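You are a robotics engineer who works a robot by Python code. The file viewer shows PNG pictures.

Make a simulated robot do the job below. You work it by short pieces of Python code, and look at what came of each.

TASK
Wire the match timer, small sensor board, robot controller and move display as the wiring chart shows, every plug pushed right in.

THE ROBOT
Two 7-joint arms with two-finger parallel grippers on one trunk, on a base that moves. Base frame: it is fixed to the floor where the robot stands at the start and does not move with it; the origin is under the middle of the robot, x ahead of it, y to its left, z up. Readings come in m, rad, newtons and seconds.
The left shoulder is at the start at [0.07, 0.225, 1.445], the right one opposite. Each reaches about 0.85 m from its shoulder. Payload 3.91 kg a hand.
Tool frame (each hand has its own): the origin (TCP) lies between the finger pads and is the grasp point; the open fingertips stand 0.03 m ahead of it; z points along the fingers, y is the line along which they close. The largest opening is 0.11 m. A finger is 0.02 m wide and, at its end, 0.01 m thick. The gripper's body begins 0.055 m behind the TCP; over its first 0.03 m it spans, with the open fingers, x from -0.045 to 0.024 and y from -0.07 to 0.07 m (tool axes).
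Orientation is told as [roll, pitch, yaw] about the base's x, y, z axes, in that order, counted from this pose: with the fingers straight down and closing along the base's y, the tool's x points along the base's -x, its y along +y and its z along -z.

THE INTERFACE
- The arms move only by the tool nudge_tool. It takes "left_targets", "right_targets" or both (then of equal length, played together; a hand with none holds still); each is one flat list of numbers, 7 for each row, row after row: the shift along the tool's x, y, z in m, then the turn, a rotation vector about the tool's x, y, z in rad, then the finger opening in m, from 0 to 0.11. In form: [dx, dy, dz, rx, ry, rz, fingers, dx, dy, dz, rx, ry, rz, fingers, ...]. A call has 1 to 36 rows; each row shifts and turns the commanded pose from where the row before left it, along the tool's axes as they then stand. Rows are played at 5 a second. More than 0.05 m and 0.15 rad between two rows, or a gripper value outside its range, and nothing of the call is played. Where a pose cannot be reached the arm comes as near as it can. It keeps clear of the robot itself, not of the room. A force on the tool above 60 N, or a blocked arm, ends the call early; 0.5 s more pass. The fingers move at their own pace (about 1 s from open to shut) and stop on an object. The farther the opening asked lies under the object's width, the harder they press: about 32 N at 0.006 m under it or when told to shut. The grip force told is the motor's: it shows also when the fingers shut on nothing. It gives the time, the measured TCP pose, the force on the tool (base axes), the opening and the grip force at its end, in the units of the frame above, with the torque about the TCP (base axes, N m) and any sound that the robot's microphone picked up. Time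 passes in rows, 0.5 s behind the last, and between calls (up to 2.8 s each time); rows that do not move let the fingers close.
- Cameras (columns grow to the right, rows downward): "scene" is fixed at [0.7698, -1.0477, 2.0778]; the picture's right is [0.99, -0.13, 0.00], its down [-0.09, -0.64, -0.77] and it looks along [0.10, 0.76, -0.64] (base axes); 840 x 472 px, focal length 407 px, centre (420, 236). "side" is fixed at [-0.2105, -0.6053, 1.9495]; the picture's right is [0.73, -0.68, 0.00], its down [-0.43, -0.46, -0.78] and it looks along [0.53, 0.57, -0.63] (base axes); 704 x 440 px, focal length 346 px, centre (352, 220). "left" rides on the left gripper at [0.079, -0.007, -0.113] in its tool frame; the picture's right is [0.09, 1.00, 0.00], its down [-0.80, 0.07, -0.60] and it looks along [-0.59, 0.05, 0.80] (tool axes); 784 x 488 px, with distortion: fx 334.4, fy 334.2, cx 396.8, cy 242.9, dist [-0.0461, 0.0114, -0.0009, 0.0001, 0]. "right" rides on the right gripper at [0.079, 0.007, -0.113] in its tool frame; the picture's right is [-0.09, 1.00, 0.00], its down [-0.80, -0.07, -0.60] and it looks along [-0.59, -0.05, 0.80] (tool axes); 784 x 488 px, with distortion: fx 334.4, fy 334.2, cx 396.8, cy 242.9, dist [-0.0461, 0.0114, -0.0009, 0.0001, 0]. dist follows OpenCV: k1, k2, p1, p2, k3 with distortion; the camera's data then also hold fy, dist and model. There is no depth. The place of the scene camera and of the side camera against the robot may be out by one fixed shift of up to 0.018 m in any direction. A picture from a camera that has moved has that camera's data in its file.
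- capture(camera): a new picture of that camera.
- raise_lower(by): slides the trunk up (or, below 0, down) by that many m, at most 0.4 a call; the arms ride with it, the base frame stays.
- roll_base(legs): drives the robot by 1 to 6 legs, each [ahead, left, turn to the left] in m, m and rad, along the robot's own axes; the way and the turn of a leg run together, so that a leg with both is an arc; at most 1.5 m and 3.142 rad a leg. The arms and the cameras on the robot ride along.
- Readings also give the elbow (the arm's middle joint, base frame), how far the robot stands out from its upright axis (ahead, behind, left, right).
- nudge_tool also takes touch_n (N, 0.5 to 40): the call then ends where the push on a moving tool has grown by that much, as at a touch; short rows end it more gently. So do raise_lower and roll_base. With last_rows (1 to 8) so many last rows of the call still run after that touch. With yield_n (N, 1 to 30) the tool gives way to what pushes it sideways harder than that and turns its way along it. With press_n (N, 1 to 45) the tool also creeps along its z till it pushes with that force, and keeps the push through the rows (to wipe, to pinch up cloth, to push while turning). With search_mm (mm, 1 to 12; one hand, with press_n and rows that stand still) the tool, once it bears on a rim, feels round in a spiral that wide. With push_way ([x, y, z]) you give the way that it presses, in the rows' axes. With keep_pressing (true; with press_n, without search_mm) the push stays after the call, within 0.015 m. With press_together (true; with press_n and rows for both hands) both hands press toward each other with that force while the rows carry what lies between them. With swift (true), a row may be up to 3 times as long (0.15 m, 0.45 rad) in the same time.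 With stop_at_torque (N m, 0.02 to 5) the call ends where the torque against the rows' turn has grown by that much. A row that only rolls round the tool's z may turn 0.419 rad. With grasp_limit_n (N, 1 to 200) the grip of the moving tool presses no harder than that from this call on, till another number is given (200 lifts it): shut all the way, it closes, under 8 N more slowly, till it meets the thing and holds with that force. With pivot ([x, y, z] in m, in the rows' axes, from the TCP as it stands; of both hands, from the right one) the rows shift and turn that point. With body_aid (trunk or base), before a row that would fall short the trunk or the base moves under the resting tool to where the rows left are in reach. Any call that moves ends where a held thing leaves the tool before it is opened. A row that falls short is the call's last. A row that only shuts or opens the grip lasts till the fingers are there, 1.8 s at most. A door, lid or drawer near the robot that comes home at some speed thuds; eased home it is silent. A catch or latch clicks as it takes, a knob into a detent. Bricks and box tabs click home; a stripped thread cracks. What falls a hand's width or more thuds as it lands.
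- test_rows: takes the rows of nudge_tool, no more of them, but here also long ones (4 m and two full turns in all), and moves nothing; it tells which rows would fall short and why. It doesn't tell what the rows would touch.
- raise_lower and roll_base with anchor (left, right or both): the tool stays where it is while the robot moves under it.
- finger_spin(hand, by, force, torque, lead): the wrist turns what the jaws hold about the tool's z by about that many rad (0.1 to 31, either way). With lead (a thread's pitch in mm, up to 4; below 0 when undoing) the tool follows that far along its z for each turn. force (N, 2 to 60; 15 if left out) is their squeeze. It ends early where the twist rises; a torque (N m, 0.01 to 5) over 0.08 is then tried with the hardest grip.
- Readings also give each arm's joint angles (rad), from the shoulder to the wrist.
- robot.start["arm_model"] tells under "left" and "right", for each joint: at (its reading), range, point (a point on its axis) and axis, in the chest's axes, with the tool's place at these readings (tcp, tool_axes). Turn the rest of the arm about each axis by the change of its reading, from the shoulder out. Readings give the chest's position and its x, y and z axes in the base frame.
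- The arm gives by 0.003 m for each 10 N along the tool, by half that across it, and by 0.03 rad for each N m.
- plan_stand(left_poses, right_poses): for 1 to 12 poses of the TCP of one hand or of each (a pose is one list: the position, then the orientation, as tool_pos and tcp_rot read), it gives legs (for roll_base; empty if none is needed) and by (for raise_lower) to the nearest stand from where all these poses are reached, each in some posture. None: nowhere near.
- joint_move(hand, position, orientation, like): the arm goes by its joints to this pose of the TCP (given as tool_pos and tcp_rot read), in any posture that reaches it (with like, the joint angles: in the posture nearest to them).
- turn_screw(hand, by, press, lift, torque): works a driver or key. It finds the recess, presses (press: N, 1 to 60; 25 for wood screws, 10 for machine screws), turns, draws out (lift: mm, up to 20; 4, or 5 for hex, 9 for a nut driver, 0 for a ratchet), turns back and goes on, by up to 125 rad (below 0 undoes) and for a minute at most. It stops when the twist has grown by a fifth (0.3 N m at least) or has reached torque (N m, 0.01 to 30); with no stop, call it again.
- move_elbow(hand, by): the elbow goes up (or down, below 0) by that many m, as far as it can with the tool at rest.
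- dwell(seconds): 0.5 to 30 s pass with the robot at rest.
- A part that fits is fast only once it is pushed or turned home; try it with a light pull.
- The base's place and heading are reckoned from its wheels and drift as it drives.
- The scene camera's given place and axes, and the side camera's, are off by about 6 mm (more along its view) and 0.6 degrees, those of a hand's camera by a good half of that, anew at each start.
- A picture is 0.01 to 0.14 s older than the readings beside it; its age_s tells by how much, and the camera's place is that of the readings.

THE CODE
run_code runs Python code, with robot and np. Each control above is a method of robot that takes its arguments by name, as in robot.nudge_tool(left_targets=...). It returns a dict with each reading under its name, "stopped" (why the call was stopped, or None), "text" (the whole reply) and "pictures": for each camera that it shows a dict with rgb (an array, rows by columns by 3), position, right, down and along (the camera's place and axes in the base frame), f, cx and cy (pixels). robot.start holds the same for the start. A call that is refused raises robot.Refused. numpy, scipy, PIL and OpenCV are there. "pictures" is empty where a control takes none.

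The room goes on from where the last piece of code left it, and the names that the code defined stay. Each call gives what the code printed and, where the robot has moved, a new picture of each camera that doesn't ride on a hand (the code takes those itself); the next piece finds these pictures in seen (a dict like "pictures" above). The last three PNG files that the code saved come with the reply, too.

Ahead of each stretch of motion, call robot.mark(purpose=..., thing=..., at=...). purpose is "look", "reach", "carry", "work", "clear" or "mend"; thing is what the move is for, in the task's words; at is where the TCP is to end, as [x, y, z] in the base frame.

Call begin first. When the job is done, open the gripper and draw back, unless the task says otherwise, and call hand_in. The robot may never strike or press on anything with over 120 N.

Request:
begin()

```text
The code runs in /workdir/runs/start0.
t: 0.0
left_tool_pos: [0.5018, 0.2511, 0.9724]
left_tcp_rot: [0.001, -0.001, 0.0]
left_wrist_force: [-0.2, 0.0, -0.2]
left_torque: [0.03, 0.03, 0.03]
left_opening: 0.11
left_grip_force: 0.0
left_joint angles: [0.164, 0.009, 0.066, 1.494, -0.028, -1.656, -0.038]
left_elbow: [0.1382, 0.23, 1.152]
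right_tool_pos: [0.408, -0.1724, 0.9729]
right_tcp_rot: [0.0, 0.002, -0.001]
right_wrist_force: [0.1, -0.5, -0.2]
right_torque: [0.03, -0.01, 0.03]
right_opening: 0.1102
right_grip_force: 0.1
right_joint angles: [-0.136, 0.023, -0.155, 1.815, 0.016, -1.676, 0.141]
right_elbow: [0.0503, -0.2278, 1.1432]
trunk travel left (down, up): [-0.94, 0.0]
robot x, y, heading: [-0.0001, 0.0023, 0.002]
stands out: [0.547, 0.265, 0.321, 0.283]
chest position: [0.0046, -0.0006, 1.4446]
chest axes: [[1.0, 0.0, -0.003], [0.0, 1.0, -0.0002], [0.003, 0.0002, 1.0]]
at 0 s; pictures: scene, side
```

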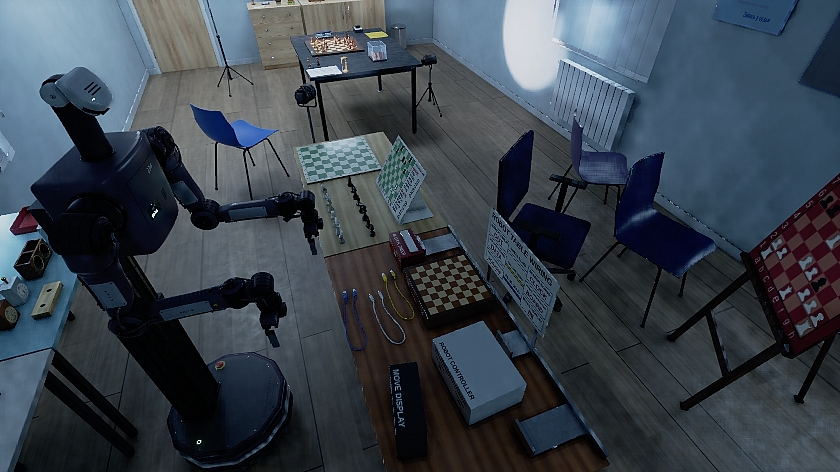

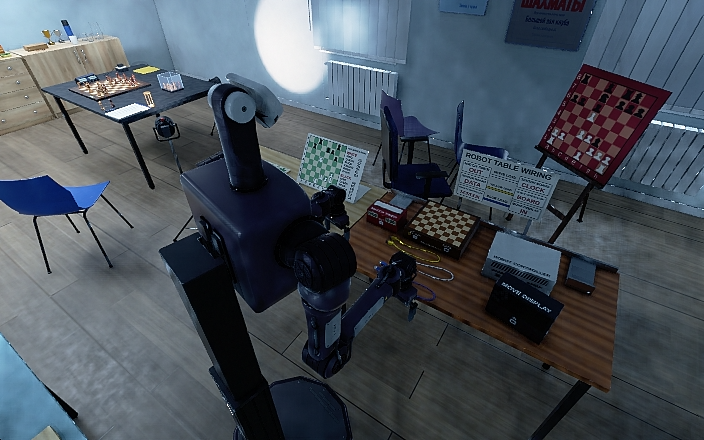

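```python
from PIL import Image
import cv2, json
print(robot.start.keys())
print(robot.start['arm_model'])
P={}
for c in ['scene','side','left','right']:
    r=robot.capture(camera=c)
    P[c]=r['pictures'][c]
    print(c,{k:v for k,v in P[c].items() if k!='rgb'})
def crop(p,box,s,name,gamma=0.7):
    im=p['rgb'] if isinstance(p,dict) else p
    x0,y0,x1,y1=box
    a=cv2.resize(im[y0:y1,x0:x1],None,fx=s,fy=s,interpolation=cv2.INTER_CUBIC)
    a=(255*(a/255.)**gamma).astype(np.uint8)
    Image.fromarray(a).save(name)
crop(P['side'],(340,130,640,400),4,'a.png')
crop(P['left'],(0,0,784,488),1.5,'b.png')
crop(P['right'],(0,0,784,488),1.5,'c.png')
```

```text
dict_keys(['stopped', 'text', 't', 'left_tool_pos', 'left_tcp_rot', 'left_wrist_force', 'left_torque', 'left_opening', 'left_grip_force', 'left_joint angles', 'left_elbow', 'right_tool_pos', 'right_tcp_rot', 'right_wrist_force', 'right_torque', 'right_opening', 'right_grip_force', 'right_joint angles', 'right_elbow', 'trunk travel left (down, up)', 'robot x, y, heading', 'stands out', 'chest position', 'chest axes', 'pictures', 'arm_model'])
{'left': {'at': [0.16406, 0.00785, 0.06562, 1.49453, -0.02775, -1.65667, -0.0384], 'range': [[-1.15192, 2.96706], [-0.40143, 2.56563], [-2.56563, 2.56563], [0.03491, 2.51327], [-1.46608, 1.46608], [-2.00713, 2.00713], [-3.00197, 3.00197]], 'point': [[0.0657, 0.1547, 0.0004], [0.0657, 0.2247, 0.0004], [0.0806, 0.2254, -0.0883], [0.1352, 0.2284, -0.2921], [0.4202, 0.2473, -0.2861], [0.4949, 0.2502, -0.2793], [0.4951, 0.2502, -0.3343]], 'axis': [[0.0, -1.0, -0.0002], [0.9861, 0.0, 0.1662], [-0.1662, -0.0081, 0.9861], [0.066, -0.9978, 0.0029], [-0.0908, -0.0031, 0.9959], [0.0383, -0.9993, 0.0004], [-0.0051, 0.0002, 1.0]], 'slides': [False, False, False, False, False, False, False], 'tcp':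 [0.4958, 0.2501, -0.4693], 'tool_axes': [[-1.0, 0.0, -0.0051], [0.0, 1.0, -0.0002], [0.0051, -0.0002, -1.0]]}, 'right': {'at': [-0.13544, 0.02339, -0.15603, 1.81567, 0.01606, -1.67621, 0.14172], 'range': [[-1.15192, 2.96706], [-0.40143, 2.56563], [-2.56563, 2.56563], [0.03491, 2.51327], [-1.46608, 1.46608], [-2.00713, 2.00713], [-3.00197, 3.00197]], 'point': [[0.0657, -0.1553, 0.0004], [0.0657, -0.2253, 0.0003], [0.0538, -0.2274, -0.0888], [0.0456, -0.2292, -0.2996], [0.3275, -0.1843, -0.2881], [0.4013, -0.1738, -0.2799], [0.4016, -0.1738, -0.3349]], 'axis': [[0.0, -1.0, -0.0002], [-0.9912, 0.0, 0.1321], [-0.1321, -0.0232, -0.991], [0.157, -0.9876, 0.0022], [0.1091, 0.0151, -0.9939], [0.1413, -0.99, 0.0005], [0.005, 0.0003, -1.0]], 'slides': [False, False, False, False, False, False, False], 'tcp': [0.4023, -0.1737, -0.4699], 'tool_axes': [[-1.0, 0.0, -0.005], [0.0, 1.0, 0.0003], [0.005, 0.0003, -1.0]]}}
scene {'position': array([ 0.7698, -1.0477,  2.0778]), 'right': array([ 0.9909, -0.1344,  0.    ]), 'down': array([-0.0865, -0.6377, -0.7654]), 'along': array([ 0.1028,  0.7584, -0.6436]), 'f': 407.2, 'cx': 420.0, 'cy': 236.0, 'age_s': 0.104}
side {'position': array([-0.2105, -0.6053,  1.9495]), 'right': array([ 0.7329, -0.6804,  0.    ]), 'down': array([-0.4285, -0.4616, -0.7767]), 'along': array([ 0.5285,  0.5693, -0.6298]), 'f': 345.9, 'cx': 352.0, 'cy': 220.0, 'age_s': 0.122}
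left {'position': array([0.4243, 0.2427, 1.0842]), 'right': array([-0.088 ,  0.9961, -0.0017]), 'down': array([0.8015, 0.0718, 0.5936]), 'along': array([ 0.5914,  0.0509, -0.8048]), 'f': 334.4, 'cx': 396.8, 'cy': 242.9, 'fy': 334.2, 'dist': array([-0.0461,  0.0114, -0.0009,  0.0001,  0.    ]), 'model': 'radial', 'age_s': 0.103}
right {'position': array([ 0.3298, -0.1653,  1.086 ]), 'right': array([8.770e-02, 9.961e-01, 8.000e-04]), 'down': array([ 0.8012, -0.0711,  0.5942]), 'along': array([ 0.592 , -0.0515, -0.8043]), 'f': 334.4, 'cx': 396.8, 'cy': 242.9, 'fy': 334.2, 'dist': array([-0.0461,  0.0114, -0.0009,  0.0001,  0.    ]), 'model': 'radial', 'age_s': 0.105}
at 0 s; pictures: a.png, b.png, c.png
```

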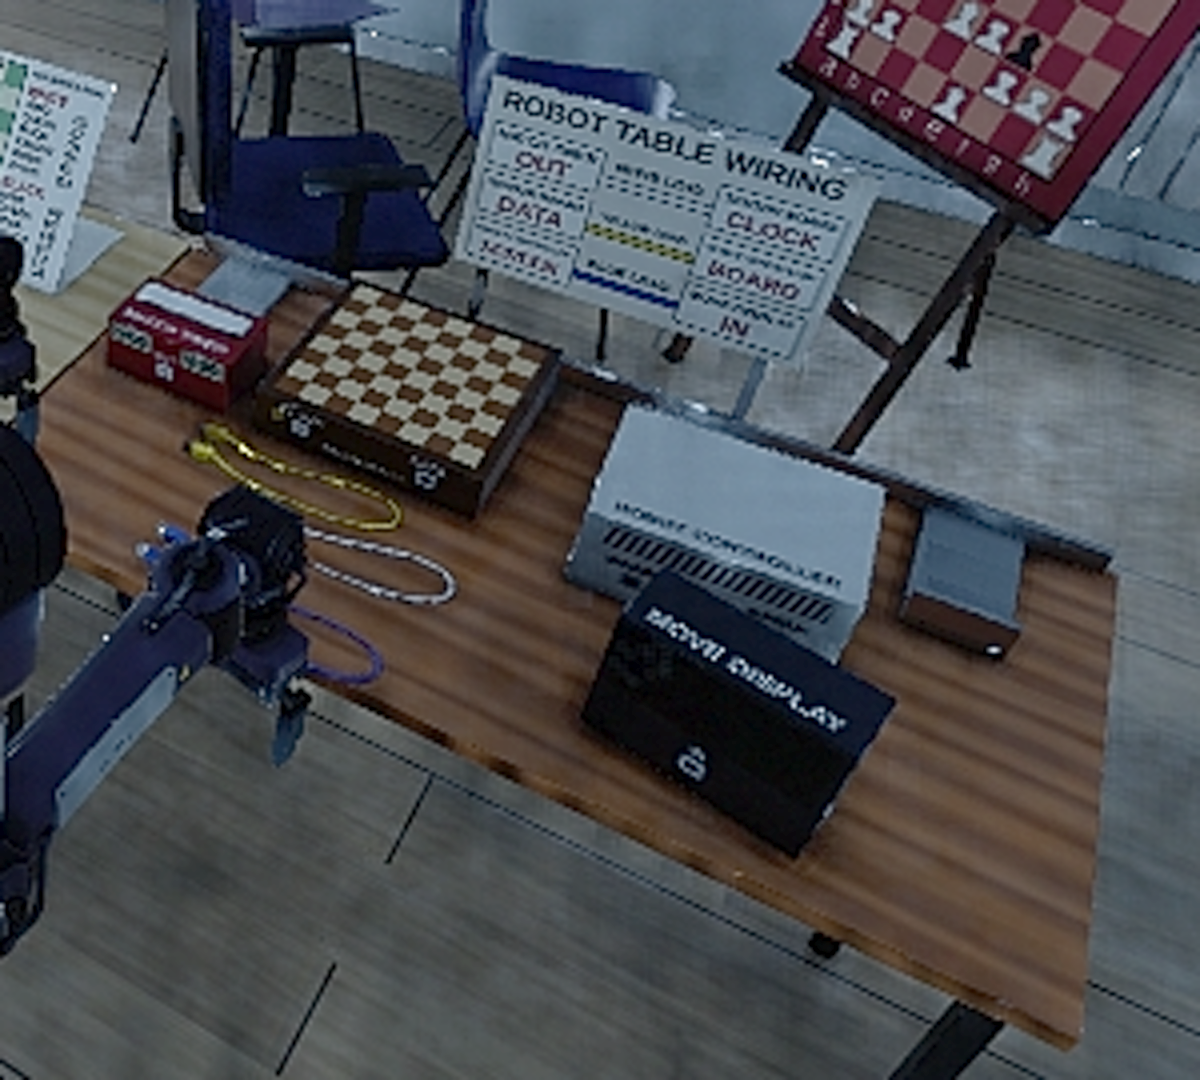

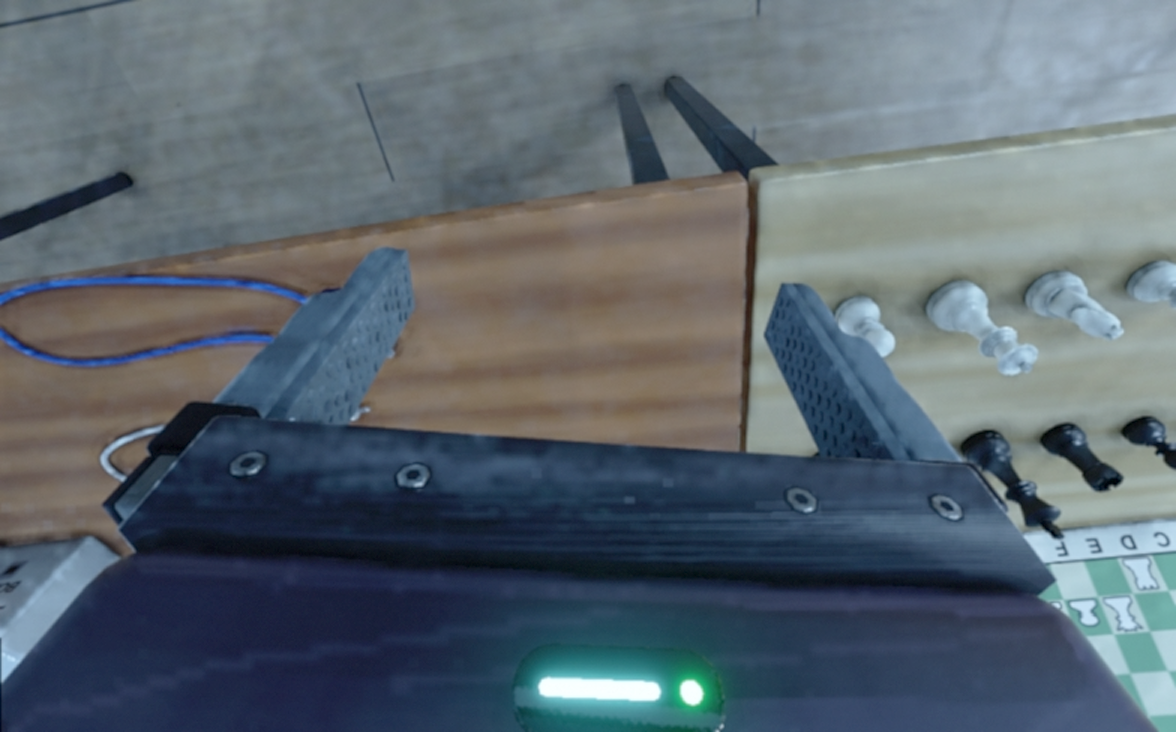

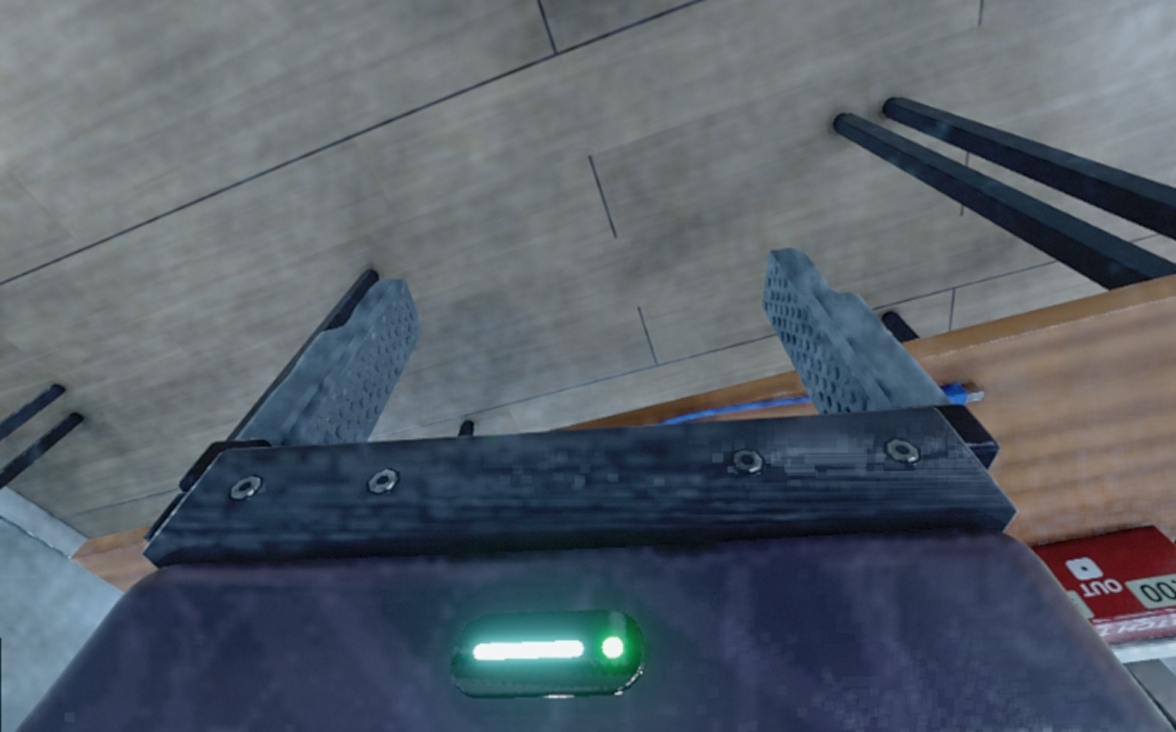

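```python
def avg(c,n=6):
    ps=[robot.capture(camera=c)['pictures'][c] for i in range(n)]
    p=dict(ps[-1]); p['rgb']=np.mean([q['rgb'].astype(float) for q in ps],0).astype(np.uint8); return p
P['scene']=avg('scene');P['side']=avg('side')
crop(P['scene'],(320,190,600,472),4,'a.png',0.6)
crop(P['side'],(445,135,570,235),9,'b.png',0.8)
crop(P['scene'],(330,255,430,365),10,'c.png',0.6)
```

```text
at 0 s; pictures: a.png, b.png, c.png
```

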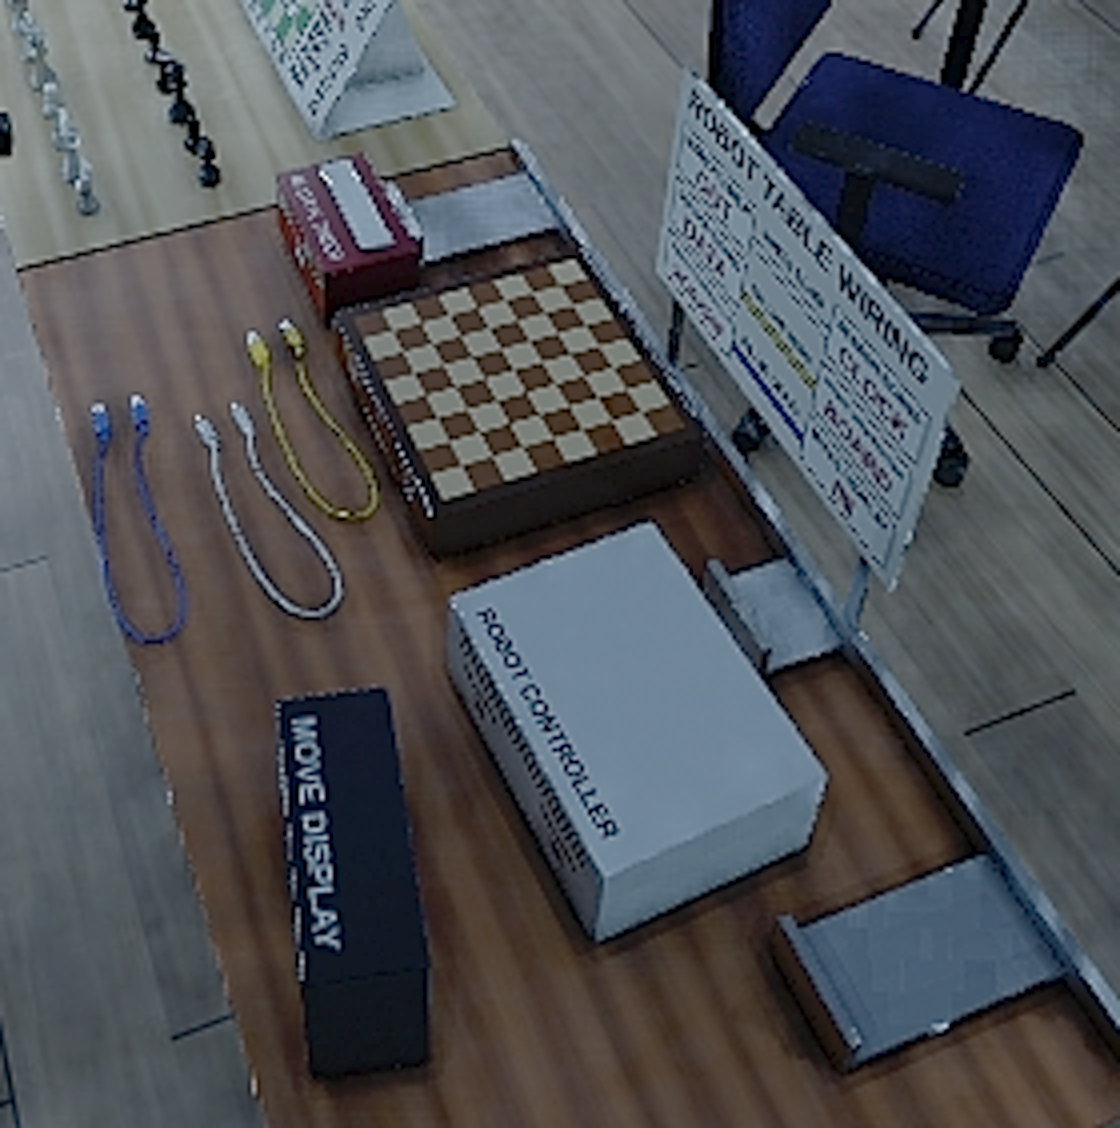

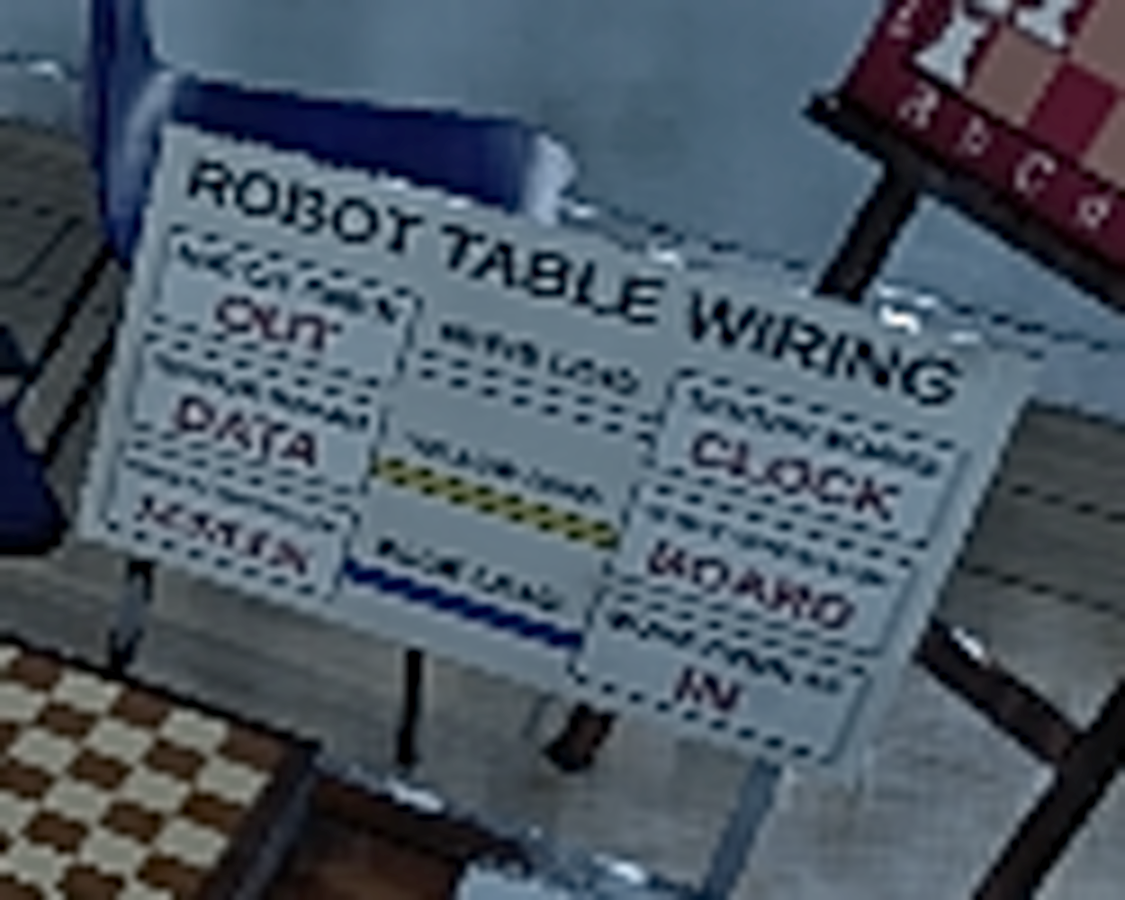

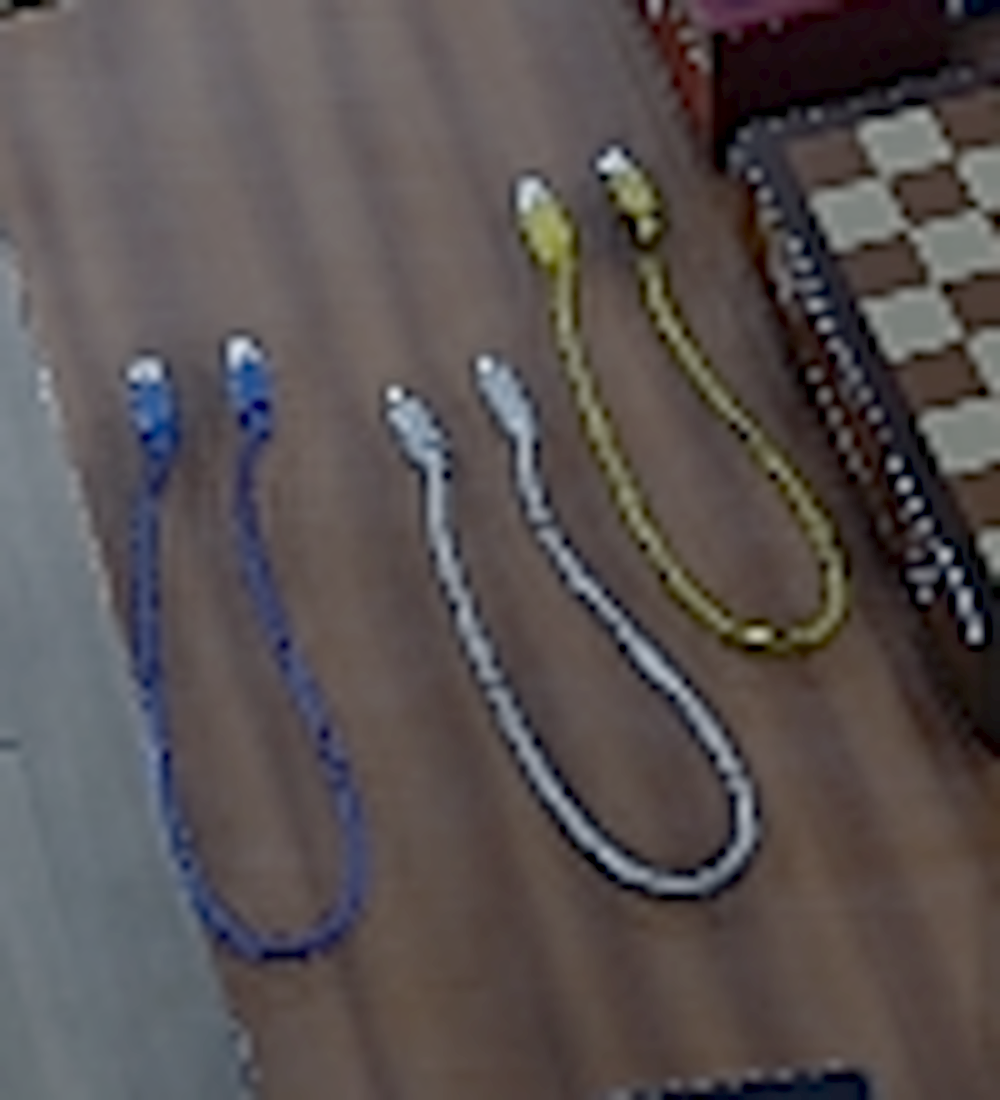

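```python
from scipy.spatial.transform import Rotation as Rot
def ray(p,u,v):
    if 'dist' in p:
        K=np.array([[p['f'],0,p['cx']],[0,p['fy'],p['cy']],[0,0,1.]])
        x,y=cv2.undistortPoints(np.array([[[u,v]]],float),K,np.array(p['dist']))[0,0]
    else:
        x,y=(u-p['cx'])/p['f'],(v-p['cy'])/p['f']
    d=np.array(p['along'])+x*np.array(p['right'])+y*np.array(p['down'])
    return np.array(p['position']),d/np.linalg.norm(d)
def proj(p,X):
    X=np.atleast_2d(X)-np.array(p['position'])
    c=np.stack([X@p['right'],X@p['down'],X@p['along']],1)
    if 'dist' in p:
        K=np.array([[p['f'],0,p['cx']],[0,p['fy'],p['cy']],[0,0,1.]])
        return cv2.projectPoints(c,np.zeros(3),np.zeros(3),K,np.array(p['dist']))[0][:,0]
    return np.stack([p['cx']+p['f']*c[:,0]/c[:,2],p['cy']+p['f']*c[:,1]/c[:,2]],1)
def tri(*obs):
    A=np.zeros((3,3));b=np.zeros(3);rs=[ray(*o) for o in obs]
    for o,d in rs:
        M=np.eye(3)-np.outer(d,d);A+=M;b+=M@o
    X=np.linalg.solve(A,b)
    return X,[np.linalg.norm(np.cross(X-o,d)) for o,d in rs]
def onz(p,u,v,z):
    o,d=ray(p,u,v);return o+d*(z-o[2])/d[2]
np.set_printoptions(precision=4,suppress=True,linewidth=150)
sc=lambda x,y:(P['scene'],320+x/4-0.0,190+y/4-0.0)
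sd=lambda x,y:(P['side'],340+x/4,130+y/4)
pts={'ctrl top FL':((452,598),(598,503)),'ctrl top FR':((603,877),(863,602)),'ctrl top BL':((650,521),(628,405)),'ctrl top BR':((828,775),(886,488)),
'disp top FL':((277,700),(627,615)),'disp top BR':((428,968),(895,700)),'disp bot FR':((312,1078),(797,857)),'disp top BL':((385,688),(665,568)),
'board top FR':((440,512),(483,483)),'board bot FR':((437,558),(474,520)),'board top BR':((703,425),(562,349)),'board top FL':((335,313),(257,392)),
'timer top FR':((325,277),(226,366)),'timer top FL':((277,175),(108,320)),'timer bot FR':((326,322),(226,411)),'table BL':((515,148),(195,248))}
for k,(a,b) in pts.items():
    X,e=tri(sc(*a),sd(*b));print(k,X,np.round(e,4))
crop(P['side'],(355,190,485,290),9,'a.png',0.6)
crop(P['side'],(470,225,610,355),8,'b.png',0.6)
crop(P['right'],(660,320,784,450),8,'c.png',0.8)
```

```text
ctrl top FL [ 0.9235 -0.2341  0.9162] [0.0059 0.0059]
ctrl top FR [ 0.9974 -0.483   0.9072] [0.0032 0.0032]
ctrl top BL [ 1.1146 -0.1666  0.8995] [0.0075 0.0075]
ctrl top BR [ 1.1897 -0.4279  0.9017] [0.0073 0.0073]
disp top FL [ 0.7678 -0.3409  0.9569] [0.0088 0.0088]
disp top BR [ 0.8549 -0.5528  0.9505] [0.0053 0.0053]
disp bot FR [ 0.7696 -0.555   0.7999] [0.0066 0.0066]
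disp top BL [ 0.853  -0.3361  0.9513] [0.007 0.007]
board top FR [ 0.9342 -0.0986  0.8506] [0.0122 0.0122]
board bot FR [ 0.9321 -0.1025  0.7909] [0.0094 0.0094]
board top BR [ 1.2051 -0.0349  0.8615] [0.0113 0.0113]
board top FL [0.8649 0.179  0.8524] [0.0105 0.0105]
timer top FR [0.8598 0.2255 0.8655] [0.0079 0.0079]
timer top FL [0.8208 0.3959 0.8673] [0.0119 0.0119]
timer bot FR [0.8576 0.2179 0.8011] [0.0108 0.0108]
table BL [1.1268 0.5149 0.7786] [0.0124 0.0124]
at 0 s; pictures: a.png, b.png, c.png
```

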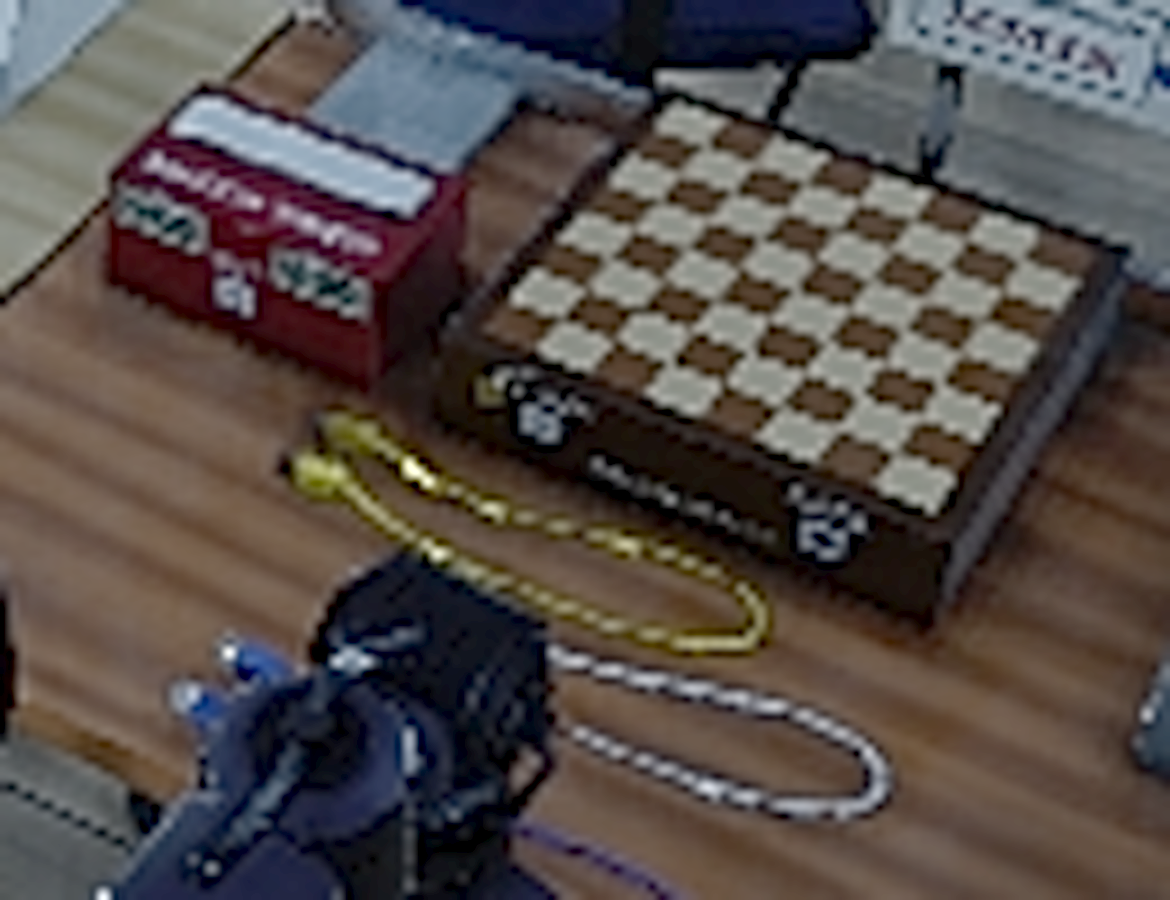

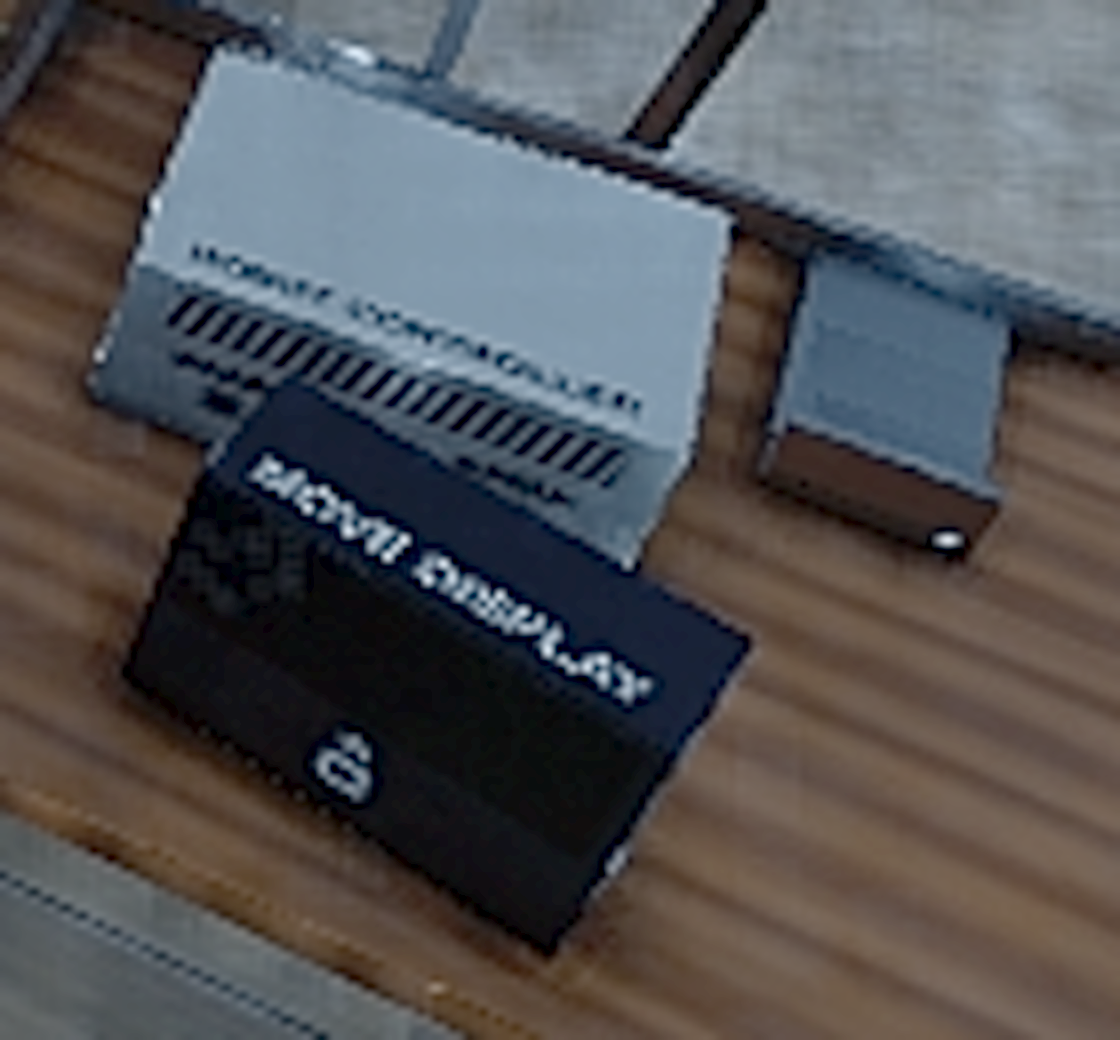

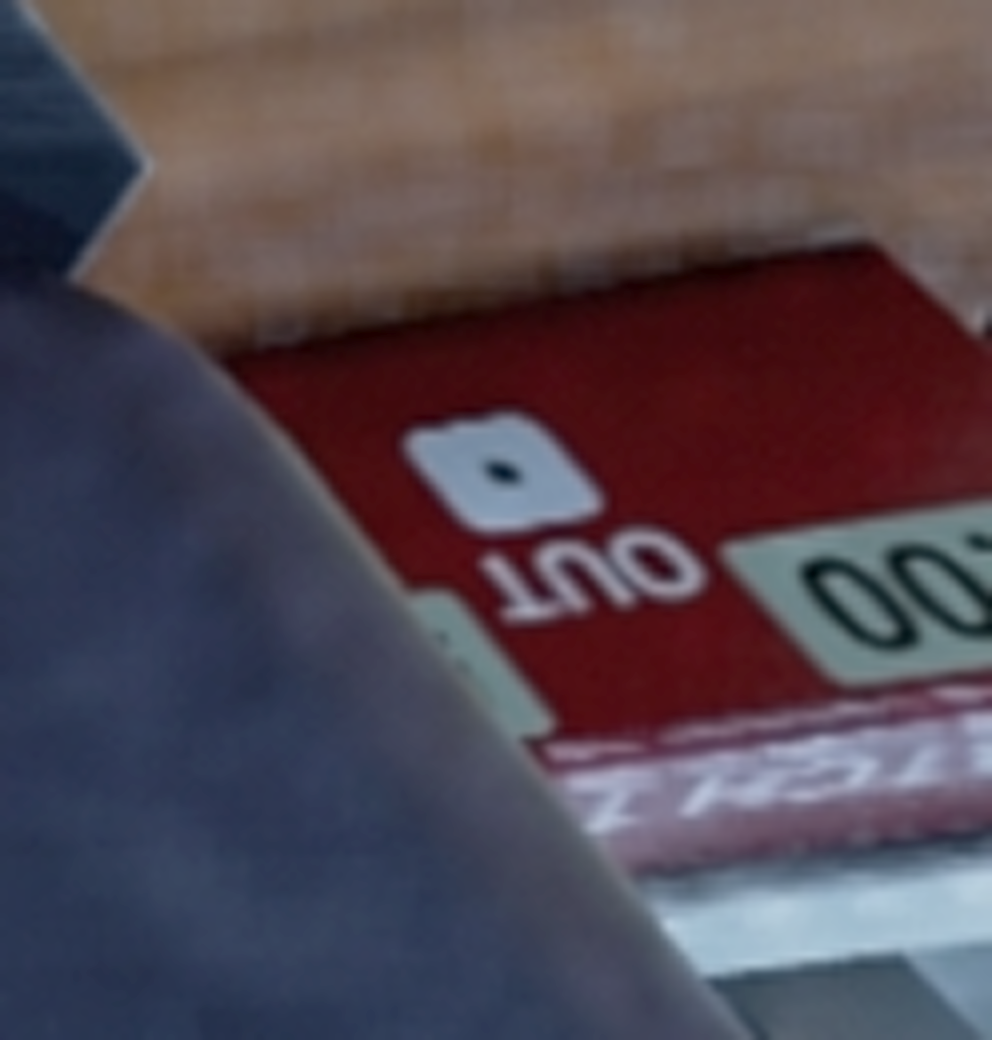

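```python
def topmap(p,z,x0,x1,y0,y1,res,grid=0.1,gamma=0.6):
    xs=np.arange(x1,x0,-res);ys=np.arange(y1,y0,-res)
    X,Y=np.meshgrid(xs,ys,indexing='ij')
    W=np.stack([X.ravel(),Y.ravel(),np.full(X.size,z)],1)
    uv=proj(p,W).reshape(X.shape+(2,)).astype(np.float32)
    im=cv2.remap(p['rgb'],uv[...,0],uv[...,1],cv2.INTER_CUBIC)
    im=(255*(im/255.)**gamma).astype(np.uint8).copy()
    if grid:
        for x in np.arange(np.ceil(x0/grid)*grid,x1,grid):
            r=int(round((x1-x)/res));cv2.line(im,(0,r),(im.shape[1],r),(0,255,0),1);cv2.putText(im,'%.2f'%x,(2,r-2),0,0.45,(255,255,0),1)
        for y in np.arange(np.ceil(y0/grid)*grid,y1,grid):
            c=int(round((y1-y)/res));cv2.line(im,(c,0),(c,im.shape[0]),(0,255,0),1);cv2.putText(im,'%.2f'%y,(c+2,12),0,0.45,(255,255,0),1)
    return im
# table corner (front-left) in left cam, scene; blue plug tip in right cam, scene, side
print(tri((P['left'],747/1.5,178/1.5),(P['scene'],320+18/4,190+270/4)))
print(tri((P['right'],984/1.5,394/1.5),(P['scene'],330+147/10,255+358/10),(P['side'],355+178/9,190+690/9)))
print(tri((P['right'],660+502/8,320+472/8),(P['side'],355+235/9,190+295/9)))
print(tri((P['right'],660+872/8,320+243/8),(P['side'],355+108/9,190+278/9)))
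Image.fromarray(topmap(P['scene'],0.79,0.45,1.45,-0.95,0.55,0.00125)).save('a.png')
Image.fromarray(topmap(P['side'],0.79,0.45,1.45,-0.95,0.55,0.00125)).save('b.png')
```

```text
(array([0.5092, 0.3395, 0.8104]), [np.float64(0.016233427009253704), np.float64(0.016233427009254082)])
(array([0.611 , 0.1314, 0.7911]), [np.float64(0.010181853060168751), np.float64(0.0167391997620805), np.float64(0.006666864756770201)])
(array([0.8447, 0.3059, 0.8075]), [np.float64(0.002212424000881448), np.float64(0.0022124240008812536)])
(array([0.8312, 0.398 , 0.7726]), [np.float64(5.640969768458916e-05), np.float64(5.640969768438855e-05)])
at 0 s; pictures: a.png, b.png
```

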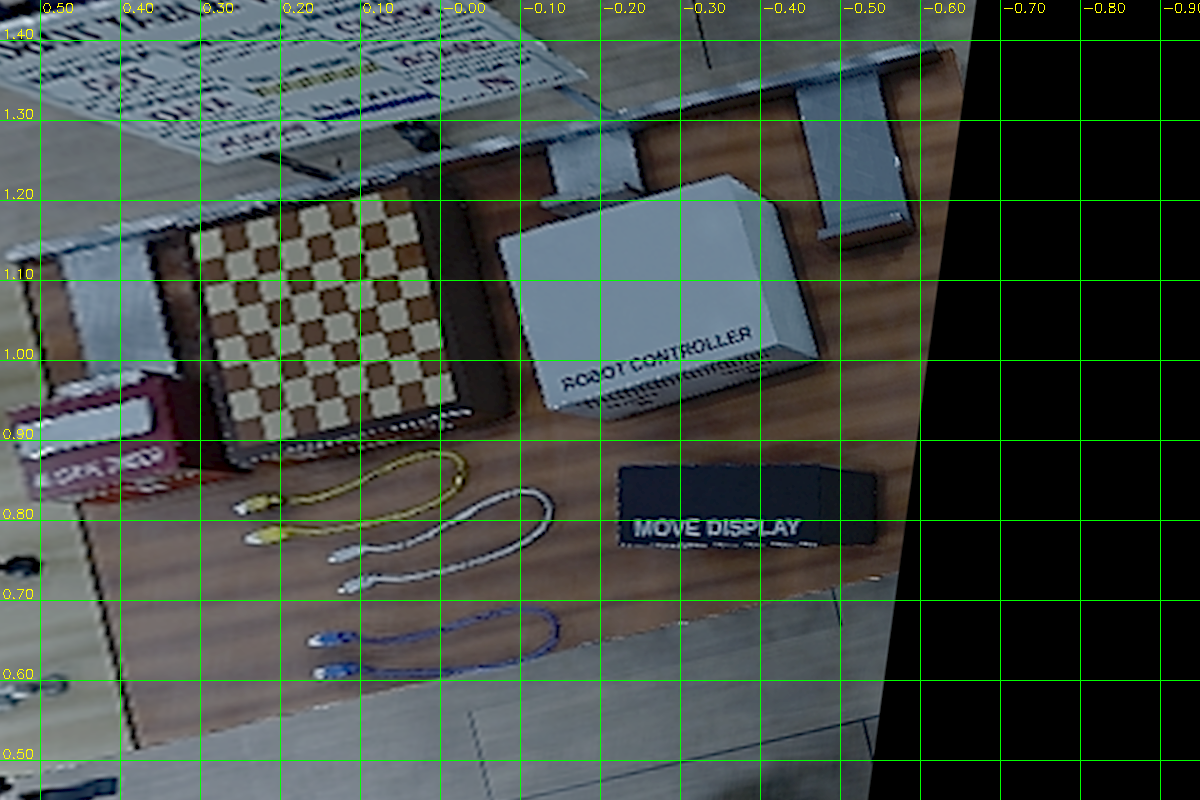

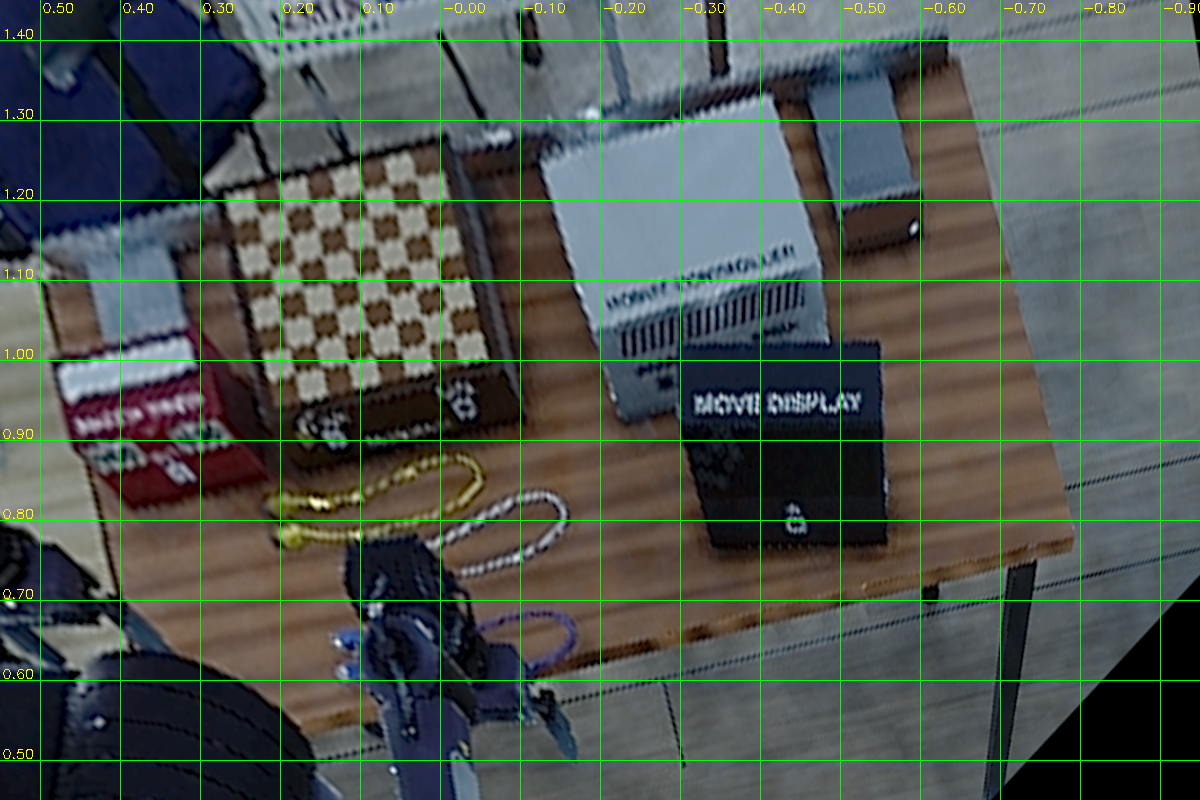

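```python
from scipy.optimize import least_squares
R0=np.diag([-1.,1,-1])
def rpy2R(r): return Rot.from_euler('xyz',r).as_matrix()@R0
def R2rpy(R): return Rot.from_matrix(R@R0).as_euler('xyz')
def ori(yaw,tilt,roll=0): return rpy2R(np.radians([roll,-tilt,yaw]))
AM=robot.start['arm_model']
def fk(h,q):
    m=AM[h];R=np.eye(3);t=np.zeros(3);pts=[]
    for i in range(7):
        p=np.array(m['point'][i]);a=np.array(m['axis'][i]);a=a/np.linalg.norm(a)
        pts.append(R@p+t)
        Ri=Rot.from_rotvec(a*(q[i]-m['at'][i])).as_matrix()
        t=R@(p-Ri@p)+t;R=R@Ri
    return R@np.array(m['tcp'])+t,R@np.array(m['tool_axes']).T,np.array(pts)
def Rz(a): return Rot.from_euler('z',a).as_matrix()
def ik(h,pos,R,stand,q0=None,w=0.003):
    x,y,hd,zc=stand
    Rb=Rz(hd);p=Rb.T@(np.array(pos)-[x,y,zc]);Rt=Rb.T@R
    rg=np.array(AM[h]['range']);q0=np.array(AM[h]['at']) if q0 is None else np.array(q0)
    def f(q):
        a,b,_=fk(h,q);return np.r_[(a-p),0.3*Rot.from_matrix(Rt.T@b).as_rotvec(),w*(q-q0)]
    s=least_squares(f,np.clip(q0,rg[:,0]+.06,rg[:,1]-.06),bounds=(rg[:,0]+.05,rg[:,1]-.05))
    a,b,pts=fk(h,s.x)
    return s.x,np.linalg.norm(s.fun[:6]),pts@Rb.T+[x,y,zc]
TH=np.radians(12.5);U=np.array([np.cos(TH),np.sin(TH),0]);V=np.array([-np.sin(TH),np.cos(TH),0])
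def uv(u,v,z=0): return U*u+V*v+[0,0,z]
for (u,v,zc) in [(0.25,-0.17,1.27),(0.27,-0.17,1.32)]:
    st=(*uv(u,v)[:2],TH,zc);print(st)
    for n,h,p,R in [('y1','right',uv(.843,0,.82),ori(108,30)),('y2','right',uv(.80,0,.82),ori(108,30)),('DATA','right',uv(.865,-.227,.84),ori(13,30)),('BOARD','right',uv(.835,-.476,.84),ori(16,30)),
      ('w1','left',uv(.763,-.08,.82),ori(110,30)),('w1','right',uv(.763,-.08,.82),ori(110,30)),('OUT','left',uv(.86,.12,.84),ori(13,30)),('OUT','right',uv(.86,.12,.84),ori(13,30)),('CLOCK','left',uv(.865,-.06,.84),ori(13,30)),('CLOCK','right',uv(.865,-.06,.84),ori(13,30)),
      ('b1','left',uv(.66,-.03,.82),ori(100,30)),('b1','right',uv(.66,-.03,.82),ori(100,30)),('b1B','left',uv(.66,-.03,.82),ori(-80,-10)),('holdctrl','left',uv(.95,-.46,.94),ori(-20,15)),('holdboard','left',uv(.97,-.08,.88),ori(0,15))]:
        q,e,pts=ik(h,p,R,st);print(n,h,np.round(q,2),round(e,4),'elbow',np.round(pts[3],2))
```

```text
(np.float64(0.28086873614946084), np.float64(-0.11186041772586297), np.float64(0.2181661564992912), 1.27)
y1 right [ 0.96 -0.35 -0.19  0.22 -0.73 -0.85 -0.62] 0.0321 elbow [ 0.61 -0.16  1.13]
y2 right [ 0.91 -0.35 -0.33  0.3  -0.85 -0.82 -0.43] 0.0078 elbow [ 0.6  -0.16  1.11]
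DATA right [ 0.38 -0.03 -0.49  1.28  0.23 -1.16  0.26] 0.0001 elbow [ 0.51 -0.27  1.  ]
BOARD right [ 0.19 -0.01  0.3   1.51 -0.31 -1.18 -0.05] 0.0001 elbow [ 0.47 -0.3   0.98]
w1 left [ 0.65 -0.02 -1.03  0.95  0.79 -1.91  1.69] 0.0001 elbow [0.49 0.14 1.04]
w1 right [ 0.48 -0.35  0.05  0.93 -0.93 -1.33 -0.66] 0.0001 elbow [ 0.52 -0.19  1.03]
OUT left [ 0.25 -0.    0.2   1.43 -0.11 -1.16 -0.08] 0.0 elbow [0.39 0.14 0.99]
OUT right [ 0.87 -0.35 -1.21  0.71 -0.32 -0.97  1.52] 0.0969 elbow [ 0.58 -0.15  1.1 ]
CLOCK left [ 0.31 -0.02 -0.34  1.36  0.24 -1.16  0.12] 0.0 elbow [0.41 0.13 0.99]
CLOCK right [ 0.64 -0.34 -0.74  0.77  0.35 -1.06  0.47] 0.0002 elbow [ 0.54 -0.17  1.06]
b1 left [ 0.32  0.35 -0.96  1.64  0.27 -1.96  2.09] 0.0004 elbow [0.38 0.23 1.  ]
b1 right [ 0.05 -0.35 -0.29  1.4  -0.72 -1.31 -0.51] 0.0001 elbow [ 0.4  -0.2   0.99]
b1B left [-0.01  0.03 -0.23  1.75 -0.62 -1.82 -0.77] 0.0 elbow [0.31 0.13 0.97]
holdctrl left [ 1.11 -0.35 -0.87  0.54 -0.77 -0.81  1.1 ] 0.1409 elbow [0.57 0.06 1.16]
holdboard left [ 0.99 -0.17 -0.1   0.45  0.01 -1.19 -0.03] 0.0003 elbow [0.56 0.13 1.13]
(np.float64(0.3003946562918595), np.float64(-0.1075316254471009), np.float64(0.2181661564992912), 1.32)
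y1 right [ 0.87 -0.35 -0.22  0.22 -0.65 -0.8  -0.7 ] 0.0357 elbow [ 0.61 -0.16  1.15]
y2 right [ 0.81 -0.35 -0.35  0.29 -0.74 -0.77 -0.54] 0.0112 elbow [ 0.6  -0.16  1.14]
DATA right [ 0.31 -0.04 -0.5   1.22  0.26 -1.04  0.24] 0.0001 elbow [ 0.51 -0.27  1.04]
BOARD right [ 0.12  0.03  0.27  1.45 -0.33 -1.05  0.  ] 0.0001 elbow [ 0.47 -0.32  1.03]
w1 left [ 0.59 -0.12 -1.01  0.77  0.99 -1.75  1.53] 0.0001 elbow [0.5  0.11 1.08]
w1 right [ 0.4  -0.33 -0.01  0.91 -0.74 -1.24 -0.85] 0.0001 elbow [ 0.52 -0.19  1.07]
OUT left [ 0.18 -0.    0.2   1.37 -0.12 -1.04 -0.08] 0.0 elbow [0.39 0.15 1.03]
OUT right [ 0.8  -0.35 -1.28  0.68 -0.25 -0.92  1.51] 0.1005 elbow [ 0.58 -0.15  1.13]
CLOCK left [ 0.24 -0.04 -0.33  1.3   0.26 -1.03  0.09] 0.0 elbow [0.41 0.13 1.03]
CLOCK right [ 0.59 -0.35 -0.77  0.68  0.34 -0.95  0.52] 0.0002 elbow [ 0.55 -0.16  1.1 ]
b1 left [ 0.35  0.35 -1.17  1.52  0.68 -1.87  1.87] 0.0001 elbow [0.4  0.23 1.05]
b1 right [ 0.04 -0.26 -0.38  1.32 -0.65 -1.15 -0.52] 0.0001 elbow [ 0.42 -0.22  1.03]
b1B left [-0.04  0.13 -0.31  1.67 -0.63 -1.67 -0.66] 0.0 elbow [0.32 0.16 1.02]
holdctrl left [ 1.02 -0.35 -0.91  0.55 -0.69 -0.81  1.05] 0.1354 elbow [0.58 0.06 1.19]
holdboard left [ 0.9  -0.17 -0.12  0.46  0.01 -1.11 -0.03] 0.0003 elbow [0.57 0.13 1.15]
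at 0 s; pictures: none, as the robot has not moved
```

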